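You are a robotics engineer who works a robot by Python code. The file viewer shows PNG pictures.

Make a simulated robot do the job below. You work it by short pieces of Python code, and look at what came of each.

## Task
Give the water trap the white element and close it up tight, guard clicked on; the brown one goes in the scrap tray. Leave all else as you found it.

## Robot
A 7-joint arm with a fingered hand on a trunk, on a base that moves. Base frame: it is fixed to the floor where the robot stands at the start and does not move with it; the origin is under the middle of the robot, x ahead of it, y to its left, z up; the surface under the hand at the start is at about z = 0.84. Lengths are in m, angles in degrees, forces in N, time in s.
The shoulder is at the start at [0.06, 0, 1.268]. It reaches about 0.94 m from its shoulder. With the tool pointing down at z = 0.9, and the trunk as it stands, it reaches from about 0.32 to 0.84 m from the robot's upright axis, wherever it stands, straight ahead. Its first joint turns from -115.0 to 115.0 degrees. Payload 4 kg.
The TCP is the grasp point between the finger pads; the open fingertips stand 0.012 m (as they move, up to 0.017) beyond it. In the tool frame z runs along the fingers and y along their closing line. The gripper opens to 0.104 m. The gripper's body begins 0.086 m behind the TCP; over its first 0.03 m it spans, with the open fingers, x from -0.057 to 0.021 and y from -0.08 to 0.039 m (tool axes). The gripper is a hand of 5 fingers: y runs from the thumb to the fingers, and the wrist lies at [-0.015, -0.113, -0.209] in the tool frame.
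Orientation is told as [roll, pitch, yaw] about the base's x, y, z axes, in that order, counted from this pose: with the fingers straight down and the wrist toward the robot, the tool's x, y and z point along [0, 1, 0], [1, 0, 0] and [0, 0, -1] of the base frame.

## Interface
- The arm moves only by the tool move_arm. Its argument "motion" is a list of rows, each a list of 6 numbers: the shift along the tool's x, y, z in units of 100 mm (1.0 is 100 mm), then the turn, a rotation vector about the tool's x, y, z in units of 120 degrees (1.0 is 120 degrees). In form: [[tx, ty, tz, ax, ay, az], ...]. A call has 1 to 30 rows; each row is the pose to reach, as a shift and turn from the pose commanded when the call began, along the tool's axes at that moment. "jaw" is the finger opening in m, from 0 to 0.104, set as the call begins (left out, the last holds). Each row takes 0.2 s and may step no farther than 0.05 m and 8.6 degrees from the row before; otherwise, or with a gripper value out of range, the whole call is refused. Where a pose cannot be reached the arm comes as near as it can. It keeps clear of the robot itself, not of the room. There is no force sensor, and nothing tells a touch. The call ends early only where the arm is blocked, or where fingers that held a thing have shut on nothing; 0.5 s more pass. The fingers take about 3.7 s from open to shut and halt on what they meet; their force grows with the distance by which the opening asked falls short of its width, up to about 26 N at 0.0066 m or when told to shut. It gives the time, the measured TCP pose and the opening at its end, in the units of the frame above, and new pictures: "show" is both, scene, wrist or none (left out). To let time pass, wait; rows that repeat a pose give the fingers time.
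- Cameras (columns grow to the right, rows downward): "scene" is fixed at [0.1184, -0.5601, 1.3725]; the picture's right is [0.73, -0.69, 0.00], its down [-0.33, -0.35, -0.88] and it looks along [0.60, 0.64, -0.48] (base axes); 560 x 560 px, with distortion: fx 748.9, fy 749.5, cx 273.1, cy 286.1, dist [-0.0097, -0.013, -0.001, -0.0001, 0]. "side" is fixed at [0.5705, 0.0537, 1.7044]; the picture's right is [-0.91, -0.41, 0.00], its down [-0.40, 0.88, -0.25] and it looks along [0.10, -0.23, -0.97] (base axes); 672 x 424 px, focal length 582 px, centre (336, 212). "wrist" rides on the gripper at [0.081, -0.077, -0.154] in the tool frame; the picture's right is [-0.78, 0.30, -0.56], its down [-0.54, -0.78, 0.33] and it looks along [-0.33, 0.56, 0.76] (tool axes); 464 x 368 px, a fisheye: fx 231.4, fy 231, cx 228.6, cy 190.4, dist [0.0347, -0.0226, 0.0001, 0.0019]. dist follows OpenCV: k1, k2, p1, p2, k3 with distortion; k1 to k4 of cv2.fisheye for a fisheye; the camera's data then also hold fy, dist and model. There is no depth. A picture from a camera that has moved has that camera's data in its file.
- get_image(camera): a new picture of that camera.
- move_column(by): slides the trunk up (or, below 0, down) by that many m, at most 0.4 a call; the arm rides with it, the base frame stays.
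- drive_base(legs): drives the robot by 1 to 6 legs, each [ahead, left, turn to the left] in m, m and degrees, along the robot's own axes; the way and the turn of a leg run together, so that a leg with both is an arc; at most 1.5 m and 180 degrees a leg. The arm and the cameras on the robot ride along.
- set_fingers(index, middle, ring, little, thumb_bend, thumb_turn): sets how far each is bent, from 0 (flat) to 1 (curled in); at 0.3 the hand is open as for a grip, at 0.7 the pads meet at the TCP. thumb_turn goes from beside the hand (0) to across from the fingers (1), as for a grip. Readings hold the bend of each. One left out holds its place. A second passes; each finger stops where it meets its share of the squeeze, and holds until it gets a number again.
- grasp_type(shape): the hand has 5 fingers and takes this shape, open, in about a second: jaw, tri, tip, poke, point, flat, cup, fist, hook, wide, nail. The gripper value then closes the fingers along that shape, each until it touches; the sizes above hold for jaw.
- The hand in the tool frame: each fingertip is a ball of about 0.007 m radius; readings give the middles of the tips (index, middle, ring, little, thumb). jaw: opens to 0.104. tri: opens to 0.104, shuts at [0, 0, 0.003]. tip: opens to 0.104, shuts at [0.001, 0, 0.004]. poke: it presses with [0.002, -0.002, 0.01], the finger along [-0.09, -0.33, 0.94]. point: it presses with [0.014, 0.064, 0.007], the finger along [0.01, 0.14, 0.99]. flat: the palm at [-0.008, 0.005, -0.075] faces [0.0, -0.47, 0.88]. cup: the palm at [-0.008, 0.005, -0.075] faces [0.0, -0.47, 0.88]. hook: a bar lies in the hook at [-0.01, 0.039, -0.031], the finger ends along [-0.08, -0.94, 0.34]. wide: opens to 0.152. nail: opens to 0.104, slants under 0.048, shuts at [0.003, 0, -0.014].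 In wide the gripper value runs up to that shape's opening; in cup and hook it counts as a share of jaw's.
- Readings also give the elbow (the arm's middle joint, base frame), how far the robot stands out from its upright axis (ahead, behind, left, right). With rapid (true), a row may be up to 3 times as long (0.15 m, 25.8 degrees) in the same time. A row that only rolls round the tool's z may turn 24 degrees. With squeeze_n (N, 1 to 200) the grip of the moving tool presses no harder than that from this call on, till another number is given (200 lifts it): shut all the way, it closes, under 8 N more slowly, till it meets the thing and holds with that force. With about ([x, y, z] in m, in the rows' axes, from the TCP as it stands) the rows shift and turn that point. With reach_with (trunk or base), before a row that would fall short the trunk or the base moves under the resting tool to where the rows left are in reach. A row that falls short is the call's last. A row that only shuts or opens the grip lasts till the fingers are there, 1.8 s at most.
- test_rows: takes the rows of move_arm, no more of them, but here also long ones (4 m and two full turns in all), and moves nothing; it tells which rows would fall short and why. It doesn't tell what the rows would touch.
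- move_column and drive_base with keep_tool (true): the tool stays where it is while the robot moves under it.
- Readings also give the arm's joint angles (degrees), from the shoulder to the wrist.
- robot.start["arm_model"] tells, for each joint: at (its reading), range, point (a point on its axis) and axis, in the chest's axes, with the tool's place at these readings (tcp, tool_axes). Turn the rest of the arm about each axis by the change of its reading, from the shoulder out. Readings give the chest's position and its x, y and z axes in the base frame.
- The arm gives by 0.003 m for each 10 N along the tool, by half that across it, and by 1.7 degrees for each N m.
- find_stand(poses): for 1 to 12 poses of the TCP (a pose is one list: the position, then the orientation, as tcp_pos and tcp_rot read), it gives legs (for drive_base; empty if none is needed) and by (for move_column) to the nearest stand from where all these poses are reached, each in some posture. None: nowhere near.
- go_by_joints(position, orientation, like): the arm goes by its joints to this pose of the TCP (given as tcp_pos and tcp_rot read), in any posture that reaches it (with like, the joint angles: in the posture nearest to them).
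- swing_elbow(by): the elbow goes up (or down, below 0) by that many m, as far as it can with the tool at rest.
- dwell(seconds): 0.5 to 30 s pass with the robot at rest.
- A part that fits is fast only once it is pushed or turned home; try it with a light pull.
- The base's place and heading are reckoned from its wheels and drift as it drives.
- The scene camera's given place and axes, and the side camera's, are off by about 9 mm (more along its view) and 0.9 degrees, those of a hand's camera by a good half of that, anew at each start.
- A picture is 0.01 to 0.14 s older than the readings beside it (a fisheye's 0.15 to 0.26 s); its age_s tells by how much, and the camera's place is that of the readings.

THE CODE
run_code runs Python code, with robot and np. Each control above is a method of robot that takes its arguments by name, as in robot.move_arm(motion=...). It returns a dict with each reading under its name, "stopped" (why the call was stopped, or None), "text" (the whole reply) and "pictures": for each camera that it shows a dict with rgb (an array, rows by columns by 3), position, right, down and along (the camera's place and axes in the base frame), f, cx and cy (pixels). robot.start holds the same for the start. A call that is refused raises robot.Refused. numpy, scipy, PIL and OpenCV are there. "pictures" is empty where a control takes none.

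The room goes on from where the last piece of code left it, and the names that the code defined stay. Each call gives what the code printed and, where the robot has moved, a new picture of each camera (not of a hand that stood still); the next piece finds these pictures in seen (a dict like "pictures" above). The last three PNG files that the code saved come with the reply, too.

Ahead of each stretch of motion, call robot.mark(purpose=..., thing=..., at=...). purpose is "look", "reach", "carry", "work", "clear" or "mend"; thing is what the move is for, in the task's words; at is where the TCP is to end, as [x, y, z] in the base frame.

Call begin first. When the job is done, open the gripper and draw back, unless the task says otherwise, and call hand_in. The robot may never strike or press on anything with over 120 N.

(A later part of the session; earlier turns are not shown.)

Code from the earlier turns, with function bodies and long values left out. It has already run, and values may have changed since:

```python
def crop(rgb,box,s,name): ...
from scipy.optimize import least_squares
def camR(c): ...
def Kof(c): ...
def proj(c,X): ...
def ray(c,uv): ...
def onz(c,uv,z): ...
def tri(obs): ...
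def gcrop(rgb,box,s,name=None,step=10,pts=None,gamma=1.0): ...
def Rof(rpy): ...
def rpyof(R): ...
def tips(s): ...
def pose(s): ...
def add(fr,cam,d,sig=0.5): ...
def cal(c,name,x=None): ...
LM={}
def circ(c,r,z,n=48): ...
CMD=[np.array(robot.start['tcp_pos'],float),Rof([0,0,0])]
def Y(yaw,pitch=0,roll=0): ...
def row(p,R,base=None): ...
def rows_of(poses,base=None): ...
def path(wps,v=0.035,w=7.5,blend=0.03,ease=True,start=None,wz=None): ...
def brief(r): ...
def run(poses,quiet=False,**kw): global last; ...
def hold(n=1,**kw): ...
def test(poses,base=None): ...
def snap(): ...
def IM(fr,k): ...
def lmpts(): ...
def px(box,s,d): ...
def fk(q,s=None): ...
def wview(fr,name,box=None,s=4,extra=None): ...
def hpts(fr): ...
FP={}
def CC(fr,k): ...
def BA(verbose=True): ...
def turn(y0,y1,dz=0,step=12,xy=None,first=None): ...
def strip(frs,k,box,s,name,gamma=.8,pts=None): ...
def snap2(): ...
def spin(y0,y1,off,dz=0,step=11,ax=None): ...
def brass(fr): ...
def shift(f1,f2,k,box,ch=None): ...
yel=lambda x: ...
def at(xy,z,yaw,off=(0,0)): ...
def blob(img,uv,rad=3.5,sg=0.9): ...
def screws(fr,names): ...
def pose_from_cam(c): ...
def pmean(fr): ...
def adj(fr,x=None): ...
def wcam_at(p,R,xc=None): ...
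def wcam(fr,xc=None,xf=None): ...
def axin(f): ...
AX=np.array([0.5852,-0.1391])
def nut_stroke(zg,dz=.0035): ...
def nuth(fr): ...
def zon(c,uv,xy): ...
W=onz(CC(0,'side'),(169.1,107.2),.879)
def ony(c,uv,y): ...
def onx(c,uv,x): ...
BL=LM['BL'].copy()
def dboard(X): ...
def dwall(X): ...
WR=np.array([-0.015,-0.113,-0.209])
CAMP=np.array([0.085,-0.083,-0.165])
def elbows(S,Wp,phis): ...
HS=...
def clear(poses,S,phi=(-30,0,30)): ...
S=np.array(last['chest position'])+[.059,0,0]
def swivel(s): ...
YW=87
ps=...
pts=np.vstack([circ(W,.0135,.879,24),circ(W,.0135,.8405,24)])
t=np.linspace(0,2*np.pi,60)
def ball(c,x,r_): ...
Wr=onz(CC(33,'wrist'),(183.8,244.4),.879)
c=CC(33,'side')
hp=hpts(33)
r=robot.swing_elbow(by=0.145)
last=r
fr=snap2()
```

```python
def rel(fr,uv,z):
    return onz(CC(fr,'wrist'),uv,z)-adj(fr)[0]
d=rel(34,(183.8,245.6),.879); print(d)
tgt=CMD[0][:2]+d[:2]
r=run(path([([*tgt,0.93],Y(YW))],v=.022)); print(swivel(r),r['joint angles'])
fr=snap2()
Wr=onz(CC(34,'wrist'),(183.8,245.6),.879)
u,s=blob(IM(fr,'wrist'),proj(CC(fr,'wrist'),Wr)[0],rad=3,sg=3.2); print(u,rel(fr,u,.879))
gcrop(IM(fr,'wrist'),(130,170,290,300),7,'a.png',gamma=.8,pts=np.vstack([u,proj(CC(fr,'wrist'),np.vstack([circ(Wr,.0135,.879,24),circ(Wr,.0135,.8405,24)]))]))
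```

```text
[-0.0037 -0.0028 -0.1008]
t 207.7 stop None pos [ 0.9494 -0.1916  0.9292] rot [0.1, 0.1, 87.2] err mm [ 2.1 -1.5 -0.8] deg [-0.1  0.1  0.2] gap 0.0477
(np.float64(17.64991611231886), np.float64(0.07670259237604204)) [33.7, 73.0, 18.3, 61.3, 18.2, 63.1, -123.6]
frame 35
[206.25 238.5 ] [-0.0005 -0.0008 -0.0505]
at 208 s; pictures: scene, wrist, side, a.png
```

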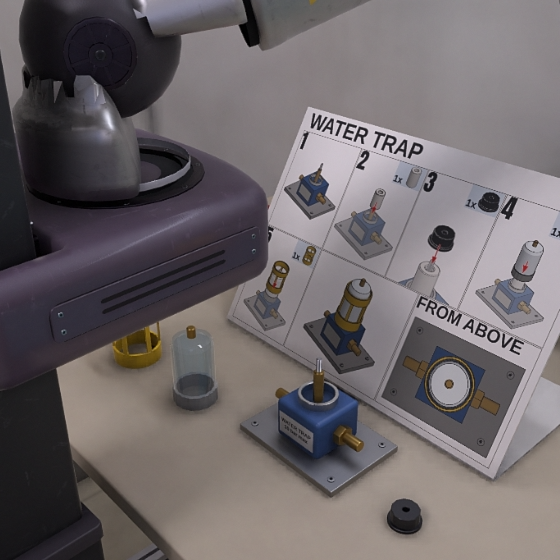

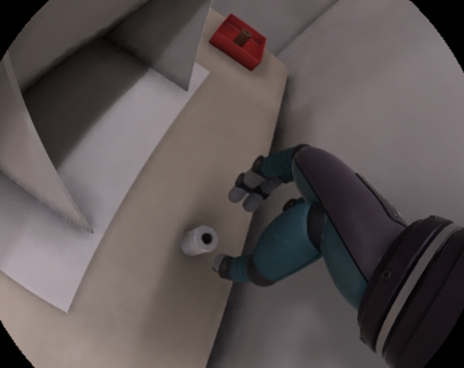

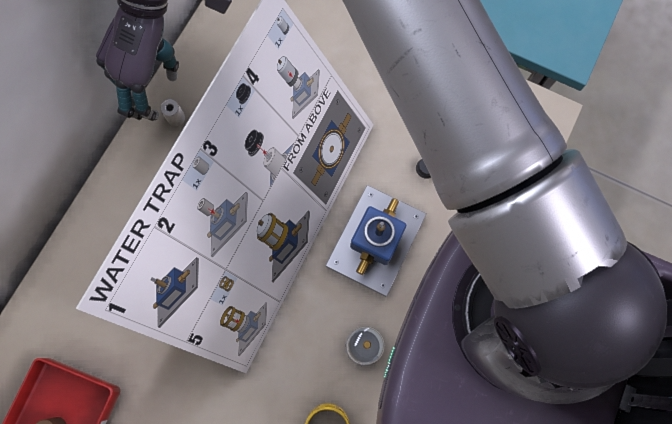

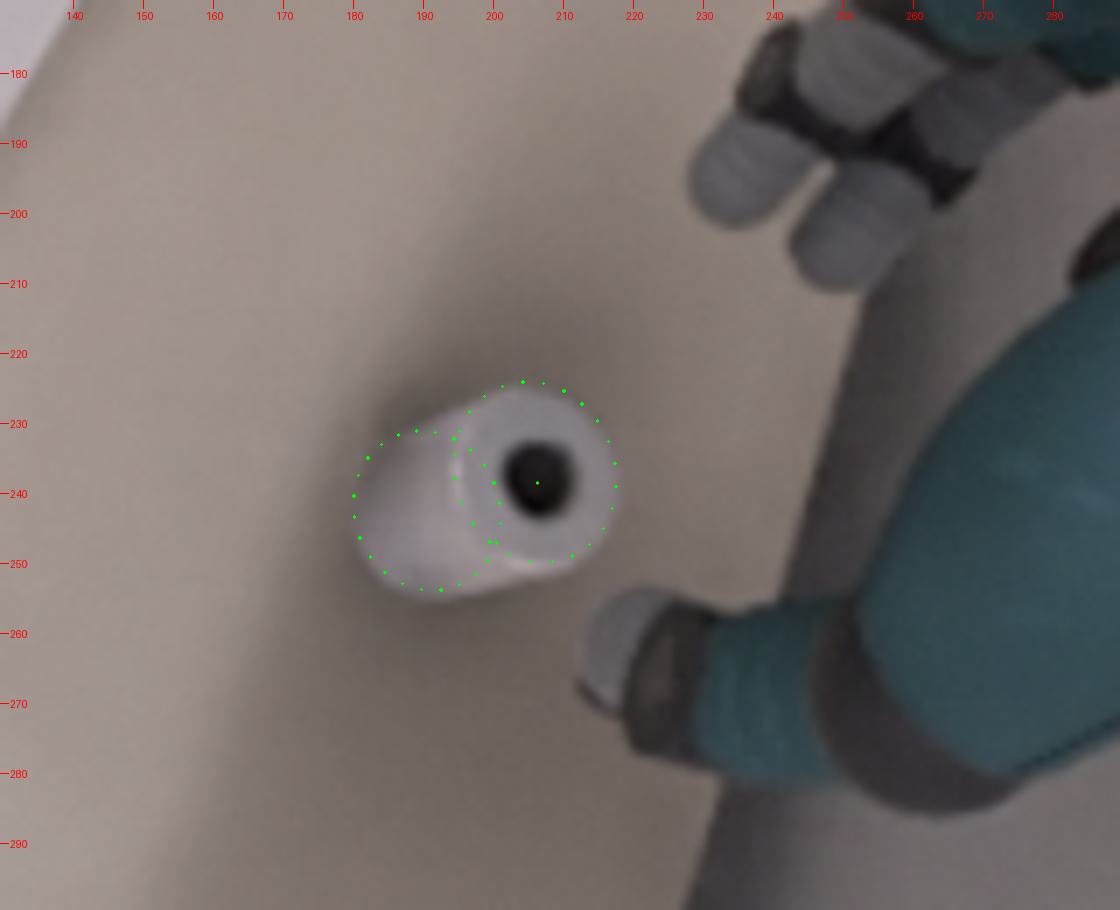

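```python
tgt=tgt+[-.0003,0]
r=run(path([([*tgt,0.874],Y(YW))],v=.02),jaw=0.042); print(swivel(r),r['joint angles'])
fa=snap2()
r=hold(1,jaw=0.0,squeeze_n=12); print(r['fingertips'])
fr=snap2()
strip([30,fa,fr],'wrist',(195,185,270,275),6.5,'a.png',gamma=.8)
strip([0,fa,fr],'side',(140,75,200,140),8,'b.png',gamma=.8)
```

```text
t 209.0 stop None pos [ 0.9492 -0.1907  0.8763] rot [0.1, 0.1, 87.2] err mm [ 2.2 -0.6  2.3] deg [-0.1  0.1  0.2] gap 0.0422
(np.float64(17.945984055115094), np.float64(0.04237977579706198)) [32.6, 80.0, 16.9, 56.8, 18.9, 61.3, -126.1]
frame 36
t 210.9 stop None pos [ 0.9491 -0.1908  0.8761] rot [0.1, 0.1, 87.2] err mm [ 2.1 -0.7  2.1] deg [-0.1  0.1  0.2] gap 0.0217
[[0.0087, 0.0167, 0.0041], [-0.0083, 0.0164, 0.003], [-0.0255, -0.0068, -0.0621], [-0.0357, -0.0078, -0.0668], [0.0005, -0.0206, 0.0035]]
frame 37
at 211 s; pictures: scene, wrist, side, a.png, b.png
```

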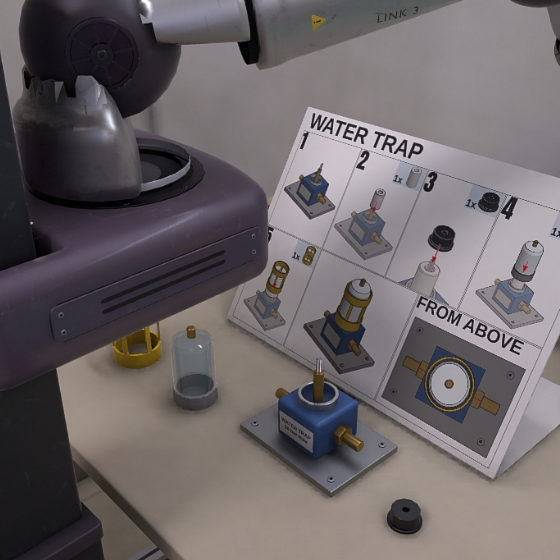

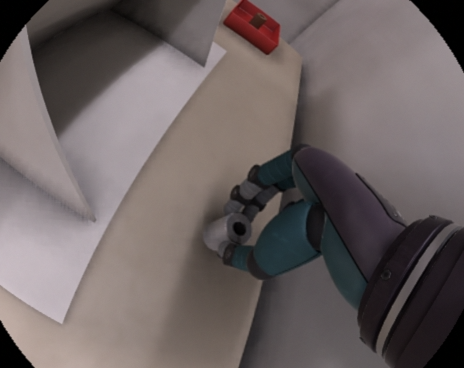

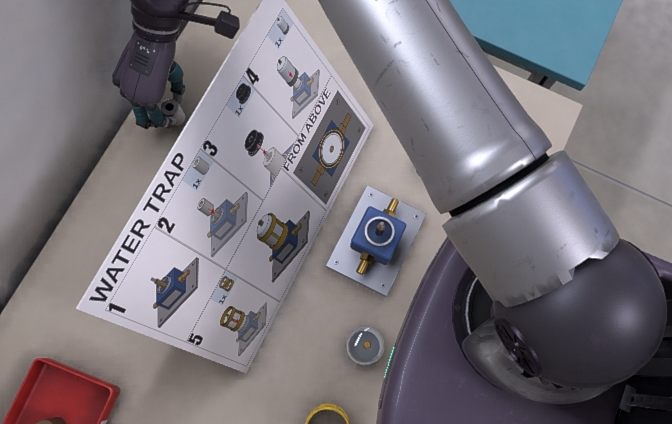

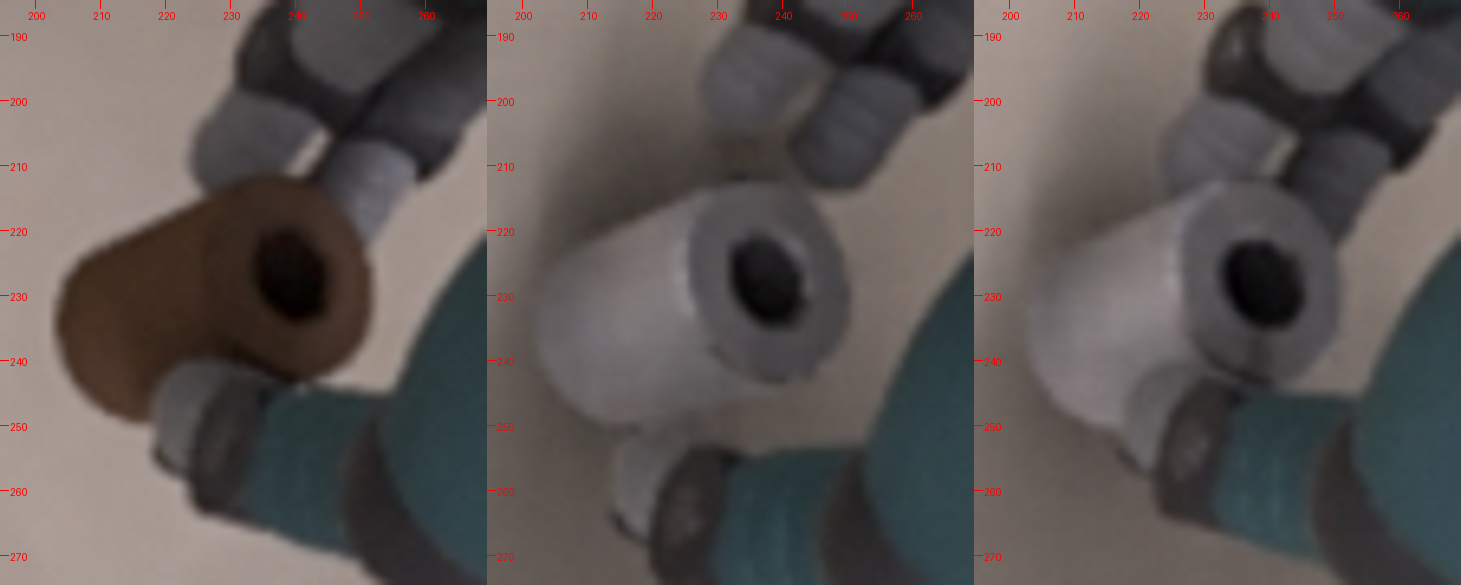

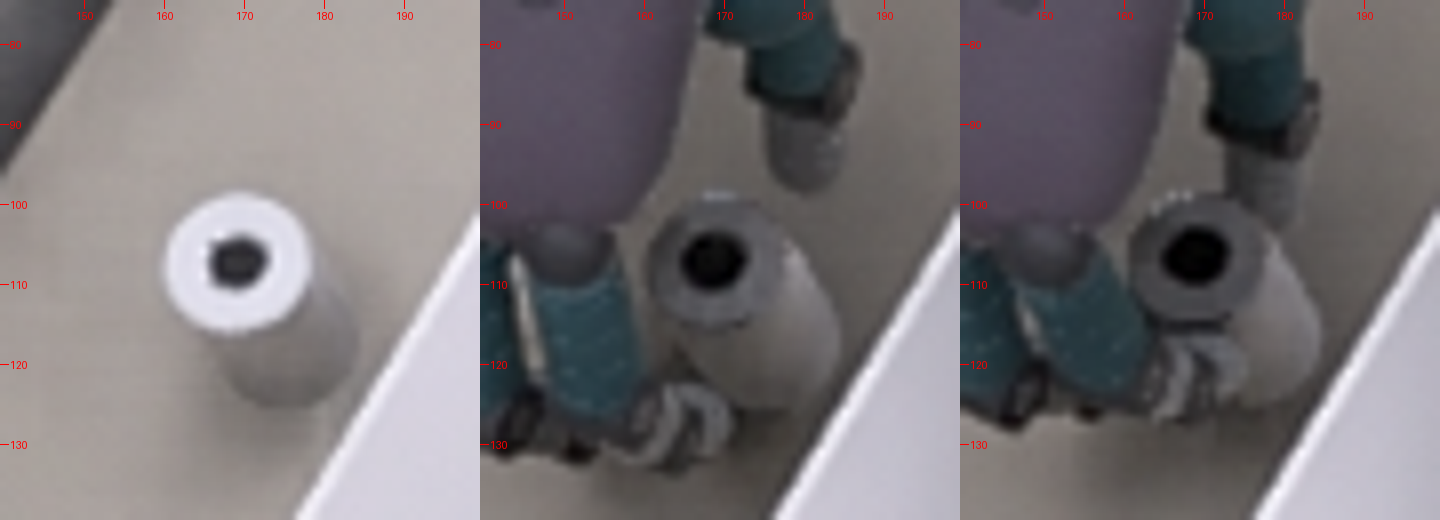

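```python
robot.mark(purpose='carry',thing='white element',at=[*AX,0.93])
ps=path([([*tgt,1.02],Y(YW)),([0.94,-0.197,1.11],Y(55)),([0.93,-0.199,1.19],Y(0))],blend=[.02,.03],v=.028,w=8)
C_=[np.array([p+R@c+[.005,0,0] for c,_ in HS]) for p,R in ps]; rr=np.array([x for _,x in HS])
mb=min((dboard(C)-rr).min() for C in C_); mw=min((dwall(C)-rr).min() for C in C_); print(mb,mw); test(ps)
assert mb>.018 and mw>.018
r=run(ps); print(swivel(r),r['joint angles'],r['fingertips'])
assert r['finger_gap']>0.015
r=robot.drive_base(legs=[[-0.36,0.06,0]]); last=r; print(r['text'])
fr=snap2()
gcrop(IM(fr,'wrist'),(60,130,290,330),5,'a.png',pts=proj(CC(fr,'wrist'),np.vstack([lmpts(),BL])),gamma=.8)
strip([30,37,fr],'wrist',(195,185,270,275),6.5,'b.png',gamma=.8)
gcrop(IM(fr,'scene'),(240,40,400,200),6,'c.png',gamma=.7,pts=proj(CC(fr,'scene'),tips(r)))
```

```text
0.023893075655694984 0.025633174239078106
every row is in reach
t 216.1 stop None pos [ 0.9325 -0.198   1.1908] rot [-0.2, 0.2, 0.1] err mm [2.5 1.  0.8] deg [-0.2  0.2  0.1] gap 0.0205
(np.float64(-1.4777773937026673), np.float64(0.25201392382412413)) [19.2, 22.1, -2.0, 101.0, 31.7, 25.1, -46.1] [[0.009, 0.0153, 0.0042], [-0.0086, 0.0166, 0.0045], [-0.0251, -0.0039, -0.0658], [-0.0364, -0.0041, -0.0698], [-0.0005, -0.0193, 0.002]]
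time: 218.6
tcp_pos: [0.5728, -0.1388, 1.1895]
tcp_rot: [-0.2, 0.3, 0.3]
finger_gap: 0.0182
shape: tri
bend: [0.64, 0.64, 1.0, 1.0, 0.61, 1.0]
fingertips: [[0.009, 0.0153, 0.0042], [-0.0086, 0.0166, 0.0045], [-0.0251, -0.0039, -0.0658], [-0.0364, -0.0041, -0.0698], [0.0003, -0.0206, 0.0033]]
joint angles: [19.2, 22.2, -2.0, 100.9, 31.7, 25.2, -46.1]
elbow: [0.1849, -0.0451, 1.5952]
trunk travel left (down, up): [-0.848, 0.142]
robot x, y, heading: [-0.0048, -0.0052, 0.2]
stands out: [0.628, 0.276, 0.276, 0.276]
chest position: [0.0012, -0.0063, 1.2677]
chest axes: [[1.0, 0.0047, -0.0021], [-0.0047, 1.0, -0.0001], [0.0021, 0.0001, 1.0]]
frame 38
at 219 s; pictures: scene, wrist, side, a.png, b.png, c.png
```

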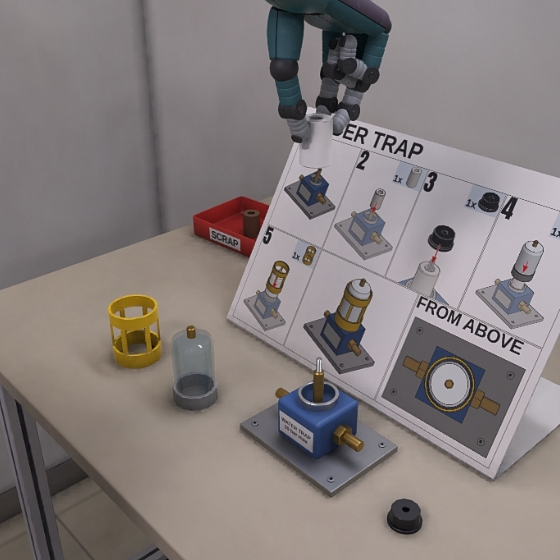

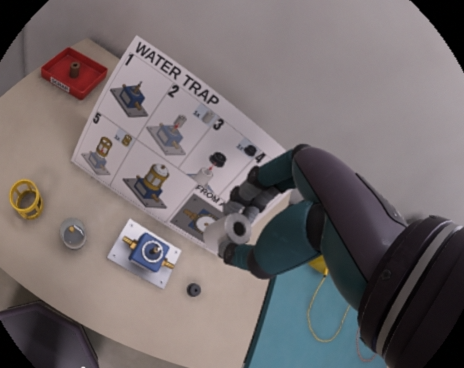

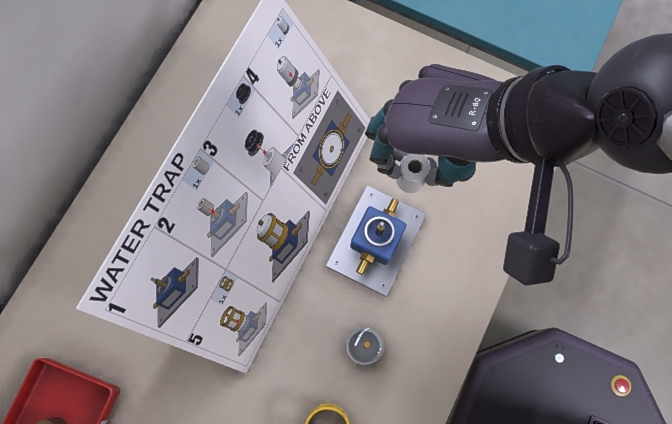

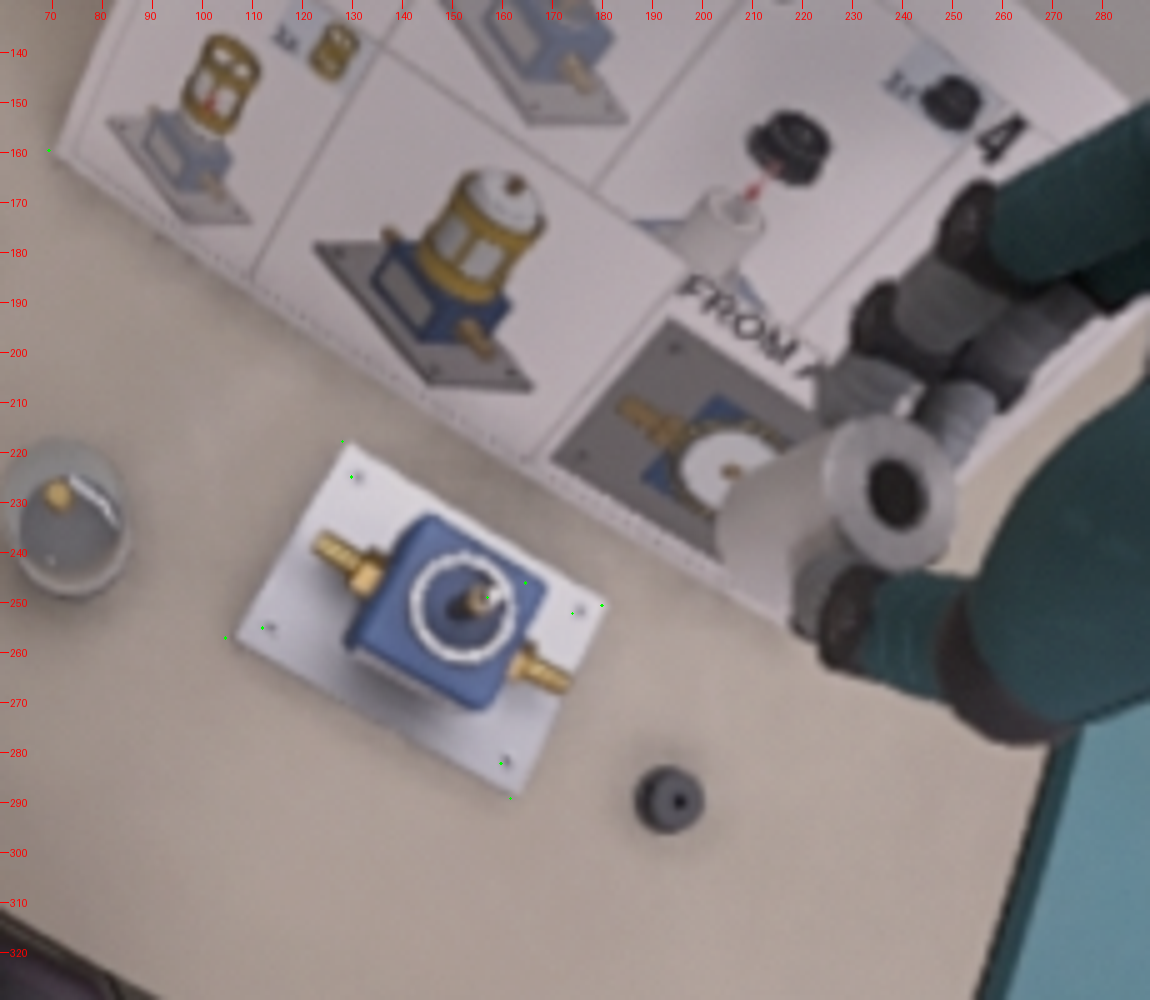

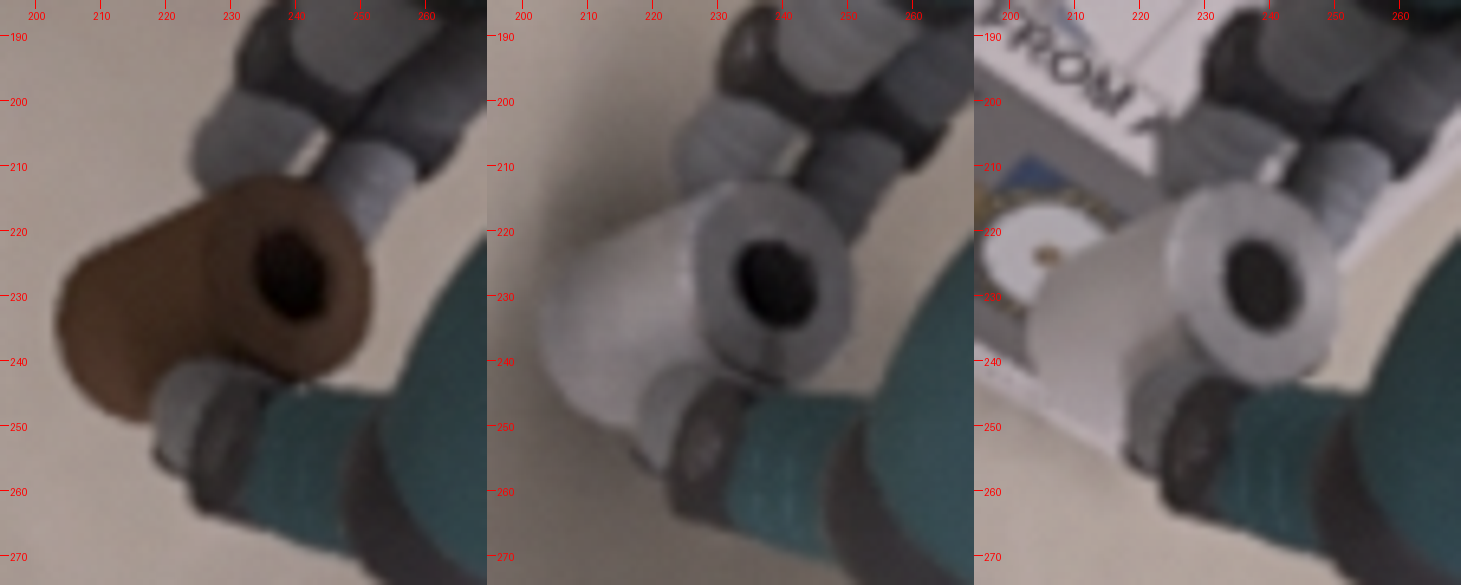

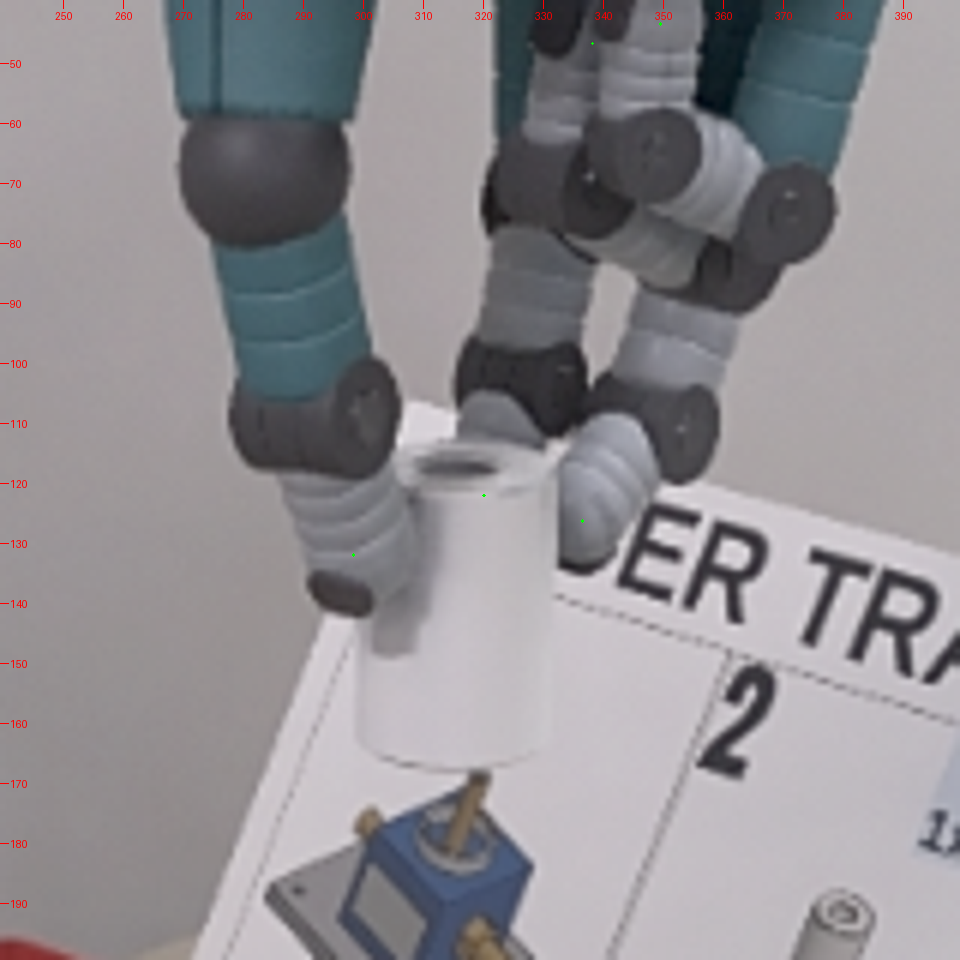

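```python
BA(False); print(LM['stem'],LM['tnut'])
def locate(fr,names,guess=None,show=True):
    if guess is not None: FP[fr]=np.r_[guess-pmean(fr)[0],0,0,0]
    ob=screws(fr,names)
    def res(x):
        c=wcam(fr,None,x); return np.r_[np.concatenate([(proj(c,LM[n])[0]-ob[n])/.3 for n in names]),x/np.array([.005,.005,.0005,.0012,.0012,.006])]
    s=least_squares(res,np.zeros(6),x_scale=.001); FP[fr]=s.x; p,R,_,_=adj(fr)
    if show: print('frame',fr,'true',p,np.round(rpyof(R),2),'vs reading mm',np.round(s.x[:3]*1e3,1),'vs CMD mm',np.round((p-CMD[0])*1e3,1),'res px',np.round(s.fun[:2*len(names)]*.3,1))
    return p,R
p,R=locate(38,'ABCD')
WT=wcam_at(np.zeros(3),np.eye(3))
def intool(uv,z): return onz(WT,uv,z)
for f,g in [(29,(238,225.4)),(30,(239,227)),(38,(238.4,228.4))]:
    u=blob(IM(f,'wrist'),g,rad=2,sg=3.5)[0] if f!=29 else g; print(f,u,intool(u,-.0055 if f==38 else -.0062))
axin(28);axin(29)
CMD[0]=p.copy(); CMD[1]=Y(0)
offW=np.array([-0.0003,-0.001])
r=run(path([at(AX,1.03,0,offW),at(AX,0.988,0,offW)],v=.032))
fr=snap2(); locate(fr,'BCD',CMD[0])
strip([38,fr],'wrist',(180,185,270,275),8,'a.png',gamma=.8)
pts=np.vstack([circ(AX,.0135,.955,32),circ(AX,.0135,.9935,32)])
gcrop(IM(fr,'scene'),(285,295,355,400),10,'b.png',pts=proj(CC(fr,'scene'),pts))
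gcrop(IM(fr,'wrist'),(180,195,270,270),12,'c.png',pts=proj(CC(fr,'wrist'),pts))
```

```text
[ 0.5852 -0.139   0.9469] [ 0.5853 -0.139   0.95  ]
frame 38 true [ 0.5721 -0.1372  1.1895] [-0.26  0.25  0.22] vs reading mm [-1.7  2.2  0.1] vs CMD mm [-357.9   61.8   -0.5] res px [-0.2  0.1  0.3  0.2 -0.1 -0.   0.  -0.3]
29 (238, 225.4) [ 0.0016  0.0001 -0.0062]
30 [240.65 228.9 ] [-0.0019 -0.0015 -0.0062]
38 [238.8  228.55] [-0.0005 -0.0017 -0.0055]
28 0 axis in tool [-0.5  0. ] true [ 0.5851 -0.1386  0.9294] [-0.22  0.17 -0.01] read [ 0.5848 -0.1393  0.9295]
29 0 axis in tool [0.1 0.1] true [ 0.585  -0.1392  0.9292] [-0.22  0.17 -0.  ] read [ 0.585  -0.1396  0.9295]
t 221.1 stop None pos [ 0.5862 -0.1425  0.9885] rot [-0.2, 0.3, 0.3] err mm [ 0.  -3.7  0.5] deg [-0.2  0.3  0.3] gap 0.0179
frame 39
frame 39 true [ 0.5876 -0.1407  0.9881] [-0.19  0.26  0.17] vs reading mm [1.7 1.4 0.1] vs CMD mm [ 1.4 -1.9  0.1] res px [ 0.1  0.1 -0.1 -0.1  0.   0. ]
at 221 s; pictures: scene, wrist, side, a.png, b.png, c.png
```

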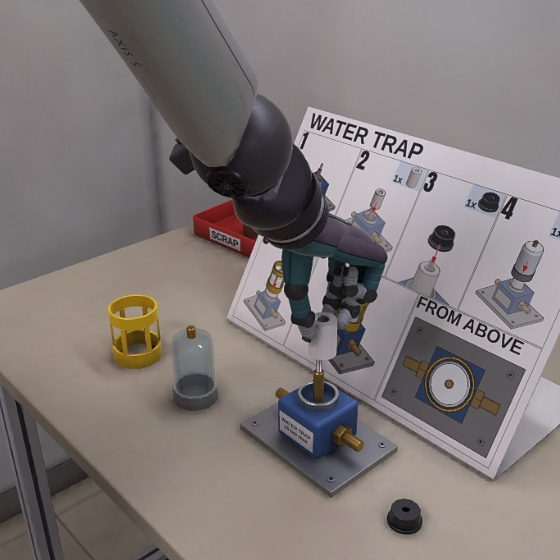

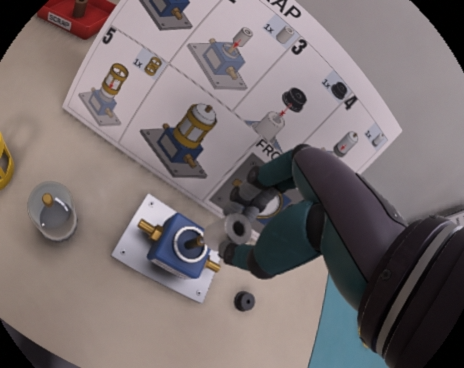

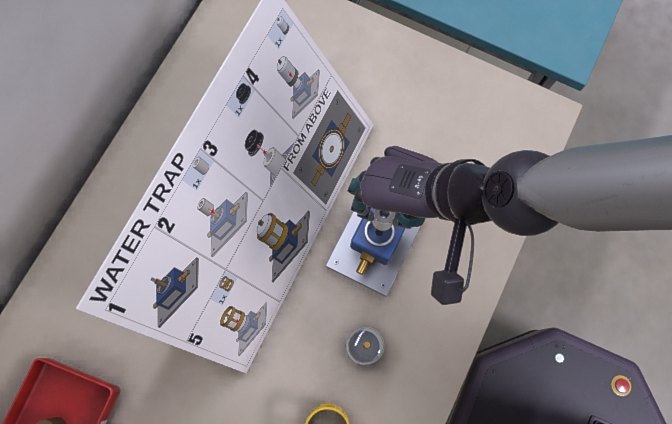

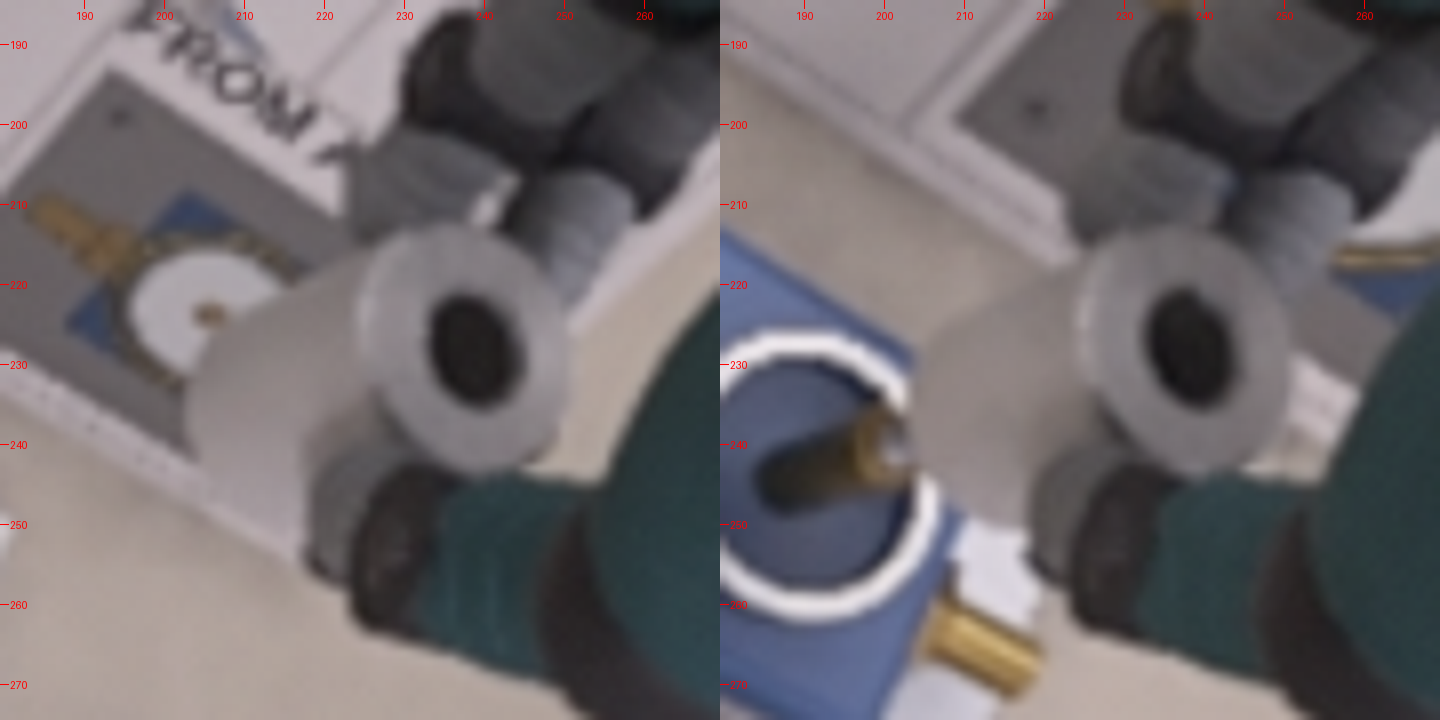

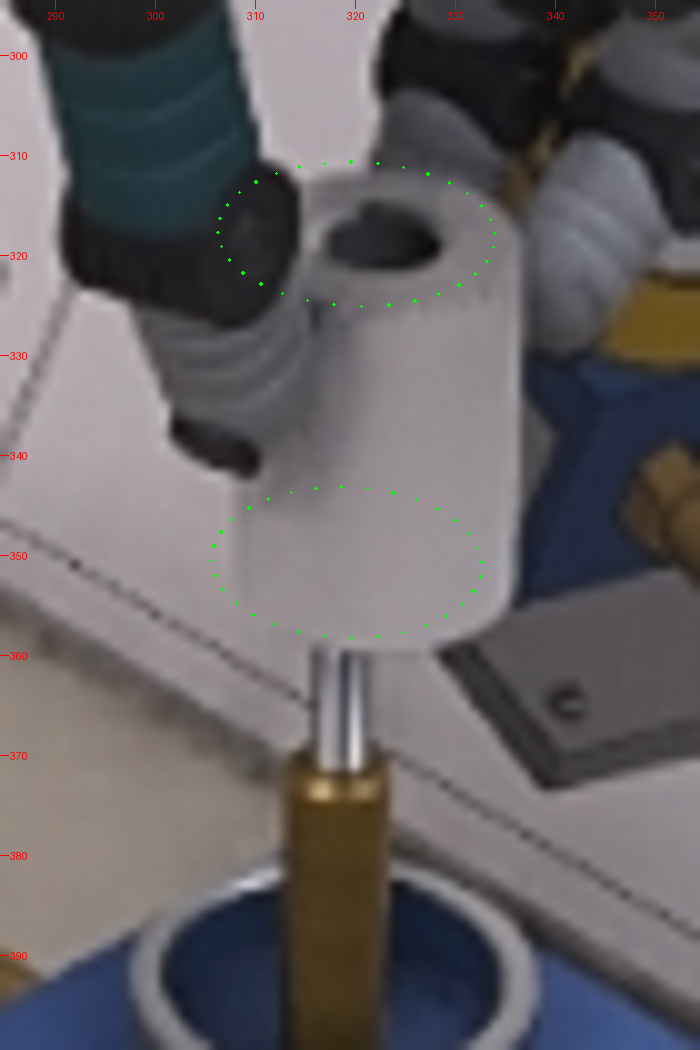

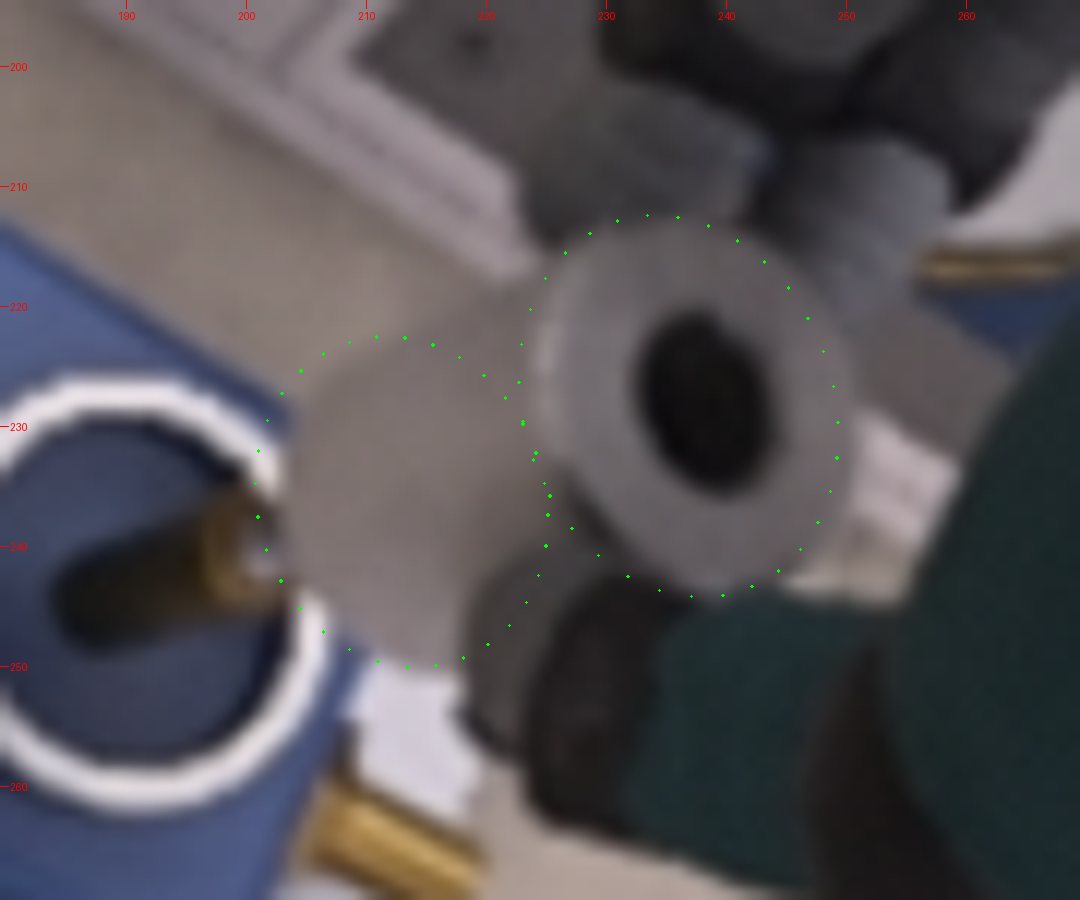

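```python
X,e=tri([(CC(39,'scene'),(322.7,318.2)),(CC(39,'wrist'),(238.2,228.2))]); print(X,e)
print('stud in scene',proj(CC(39,'scene'),[[*AX,.94],[*AX,.92]]))
d=AX-X[:2]; print(d)
pt=adj(39)[0]; CMD[0]=np.array([pt[0],pt[1],CMD[0][2]])
xy=CMD[0][:2]+d
r=run([(np.array([*xy,z]),Y(0)) for z in (.985,.980,.974,.969)])
fr=snap2(); locate(fr,'BCD',CMD[0])
dz=CMD[0][2]-.988
pts=np.vstack([circ(AX,.0138,X[2]+dz-.039,32),circ(AX,.0138,X[2]+dz,32),circ(AX,.0058,X[2]+dz,16)])
gcrop(IM(fr,'scene'),(285,305,355,410),10,'b.png',pts=proj(CC(fr,'scene'),pts))
gcrop(IM(fr,'wrist'),(180,195,270,270),12,'c.png',pts=proj(CC(fr,'wrist'),pts))
```

```text
[ 0.5865 -0.141   0.9931] [array([-0.2,  0.2]), array([ 0.3, -0.2])]
stud in scene [[318.7919 362.989 ]
 [318.3149 379.0909]]
[-0.0013  0.0019]
t 222.4 stop None pos [ 0.5846 -0.1402  0.9709] rot [-0.2, 0.3, 0.3] err mm [-1.7 -1.4  1.9] deg [-0.2  0.3  0.3] gap 0.0179
frame 40
frame 40 true [ 0.5866 -0.138   0.9709] [-0.22  0.22  0.21] vs reading mm [2.  1.7 0. ] vs CMD mm [0.3 0.8 1.9] res px [ 0.1 -0.  -0.1 -0.1  0.1  0.2]
at 222 s; pictures: scene, wrist, side, b.png, c.png
```

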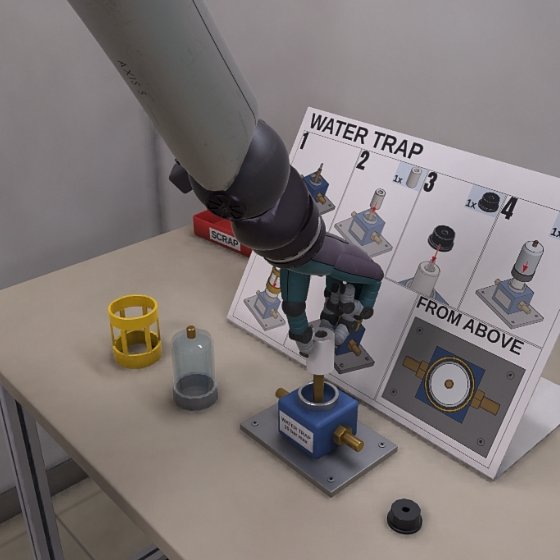

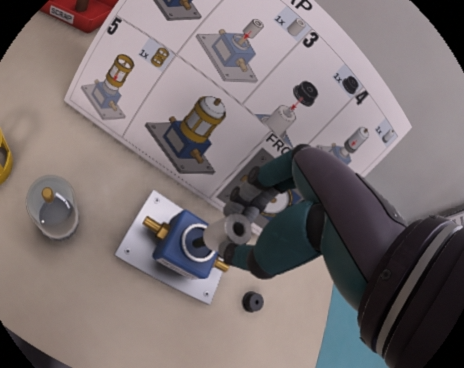

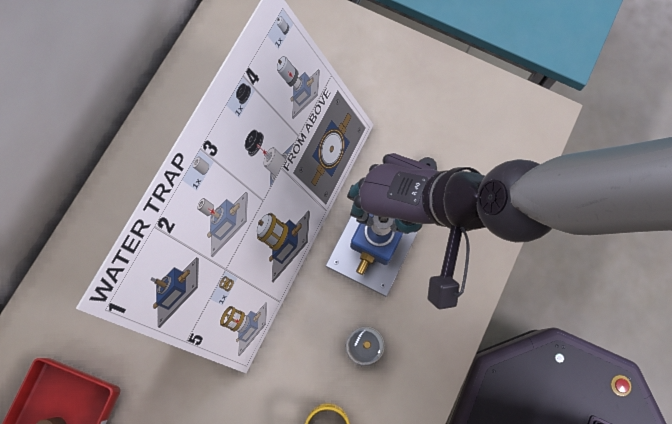

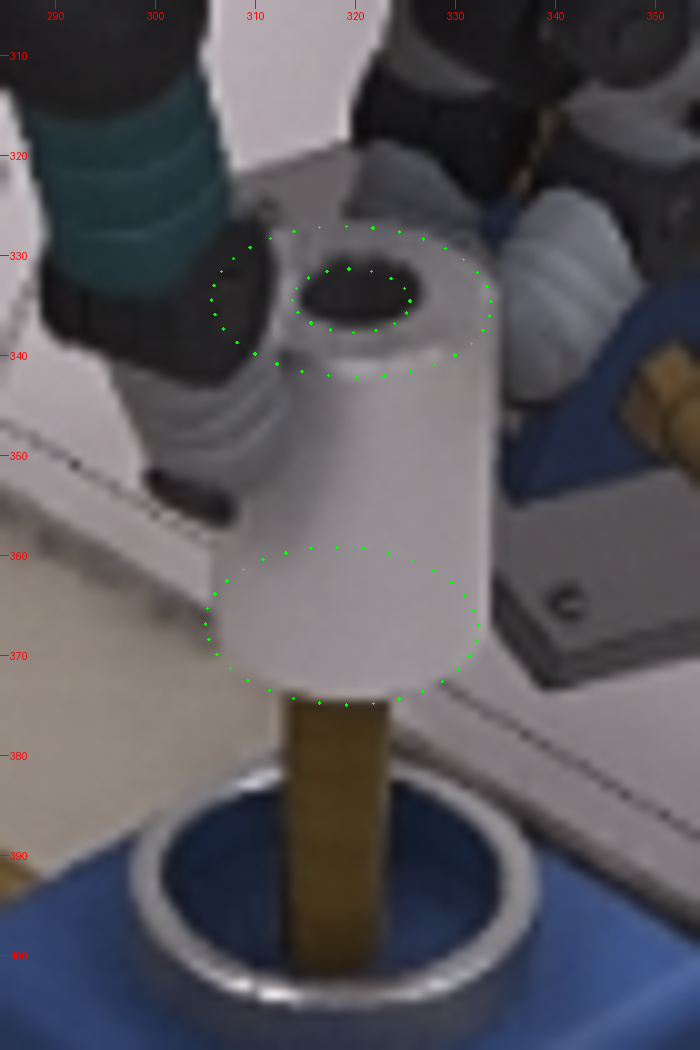

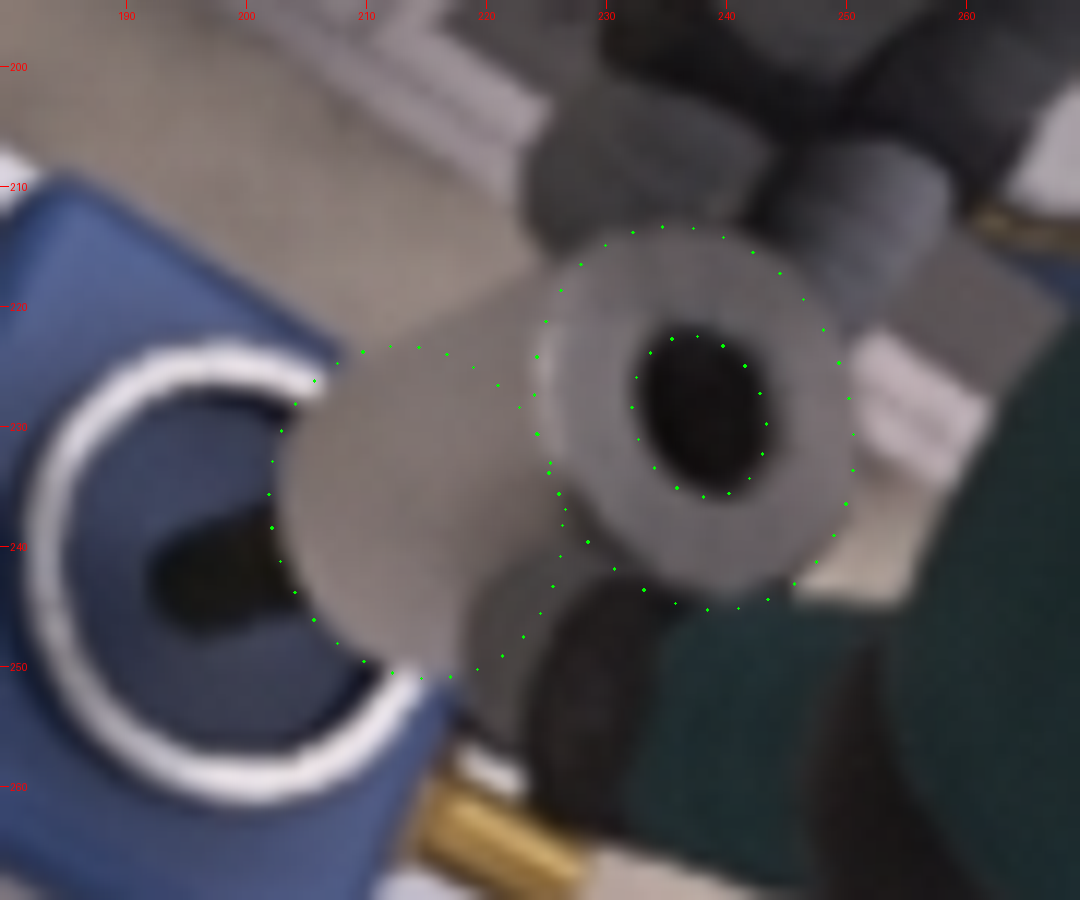

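```python
xy=CMD[0][:2]+[-.001,.0006]
r=run([(np.array([*xy,z]),Y(0)) for z in (.968,.966,.963,.960,.956)])
fr=snap2(); locate(fr,'BCD',CMD[0])
dz=CMD[0][2]-.988
pts=np.vstack([circ(AX,.0138,X[2]+dz-.039,32),circ(AX,.0138,X[2]+dz,32),circ(AX,.0058,X[2]+dz,16)])
gcrop(IM(fr,'scene'),(285,305,355,410),10,'b.png',pts=proj(CC(fr,'scene'),pts))
gcrop(IM(fr,'wrist'),(180,195,270,270),12,'c.png',pts=proj(CC(fr,'wrist'),pts))
```

```text
t 223.7 stop None pos [ 0.5832 -0.1391  0.9572] rot [-0.2, 0.1, 0.4] err mm [-2.1 -0.9  1.2] deg [-0.2  0.1  0.4] gap 0.0179
frame 41
frame 41 true [ 0.5859 -0.1377  0.9578] [-0.17  0.14  0.32] vs reading mm [2.6 0.8 0.4] vs CMD mm [0.5 0.5 1.8] res px [ 0.2  0.2 -0.2  0.1  0.1 -0.3]
at 224 s; pictures: scene, wrist, side, b.png, c.png
```

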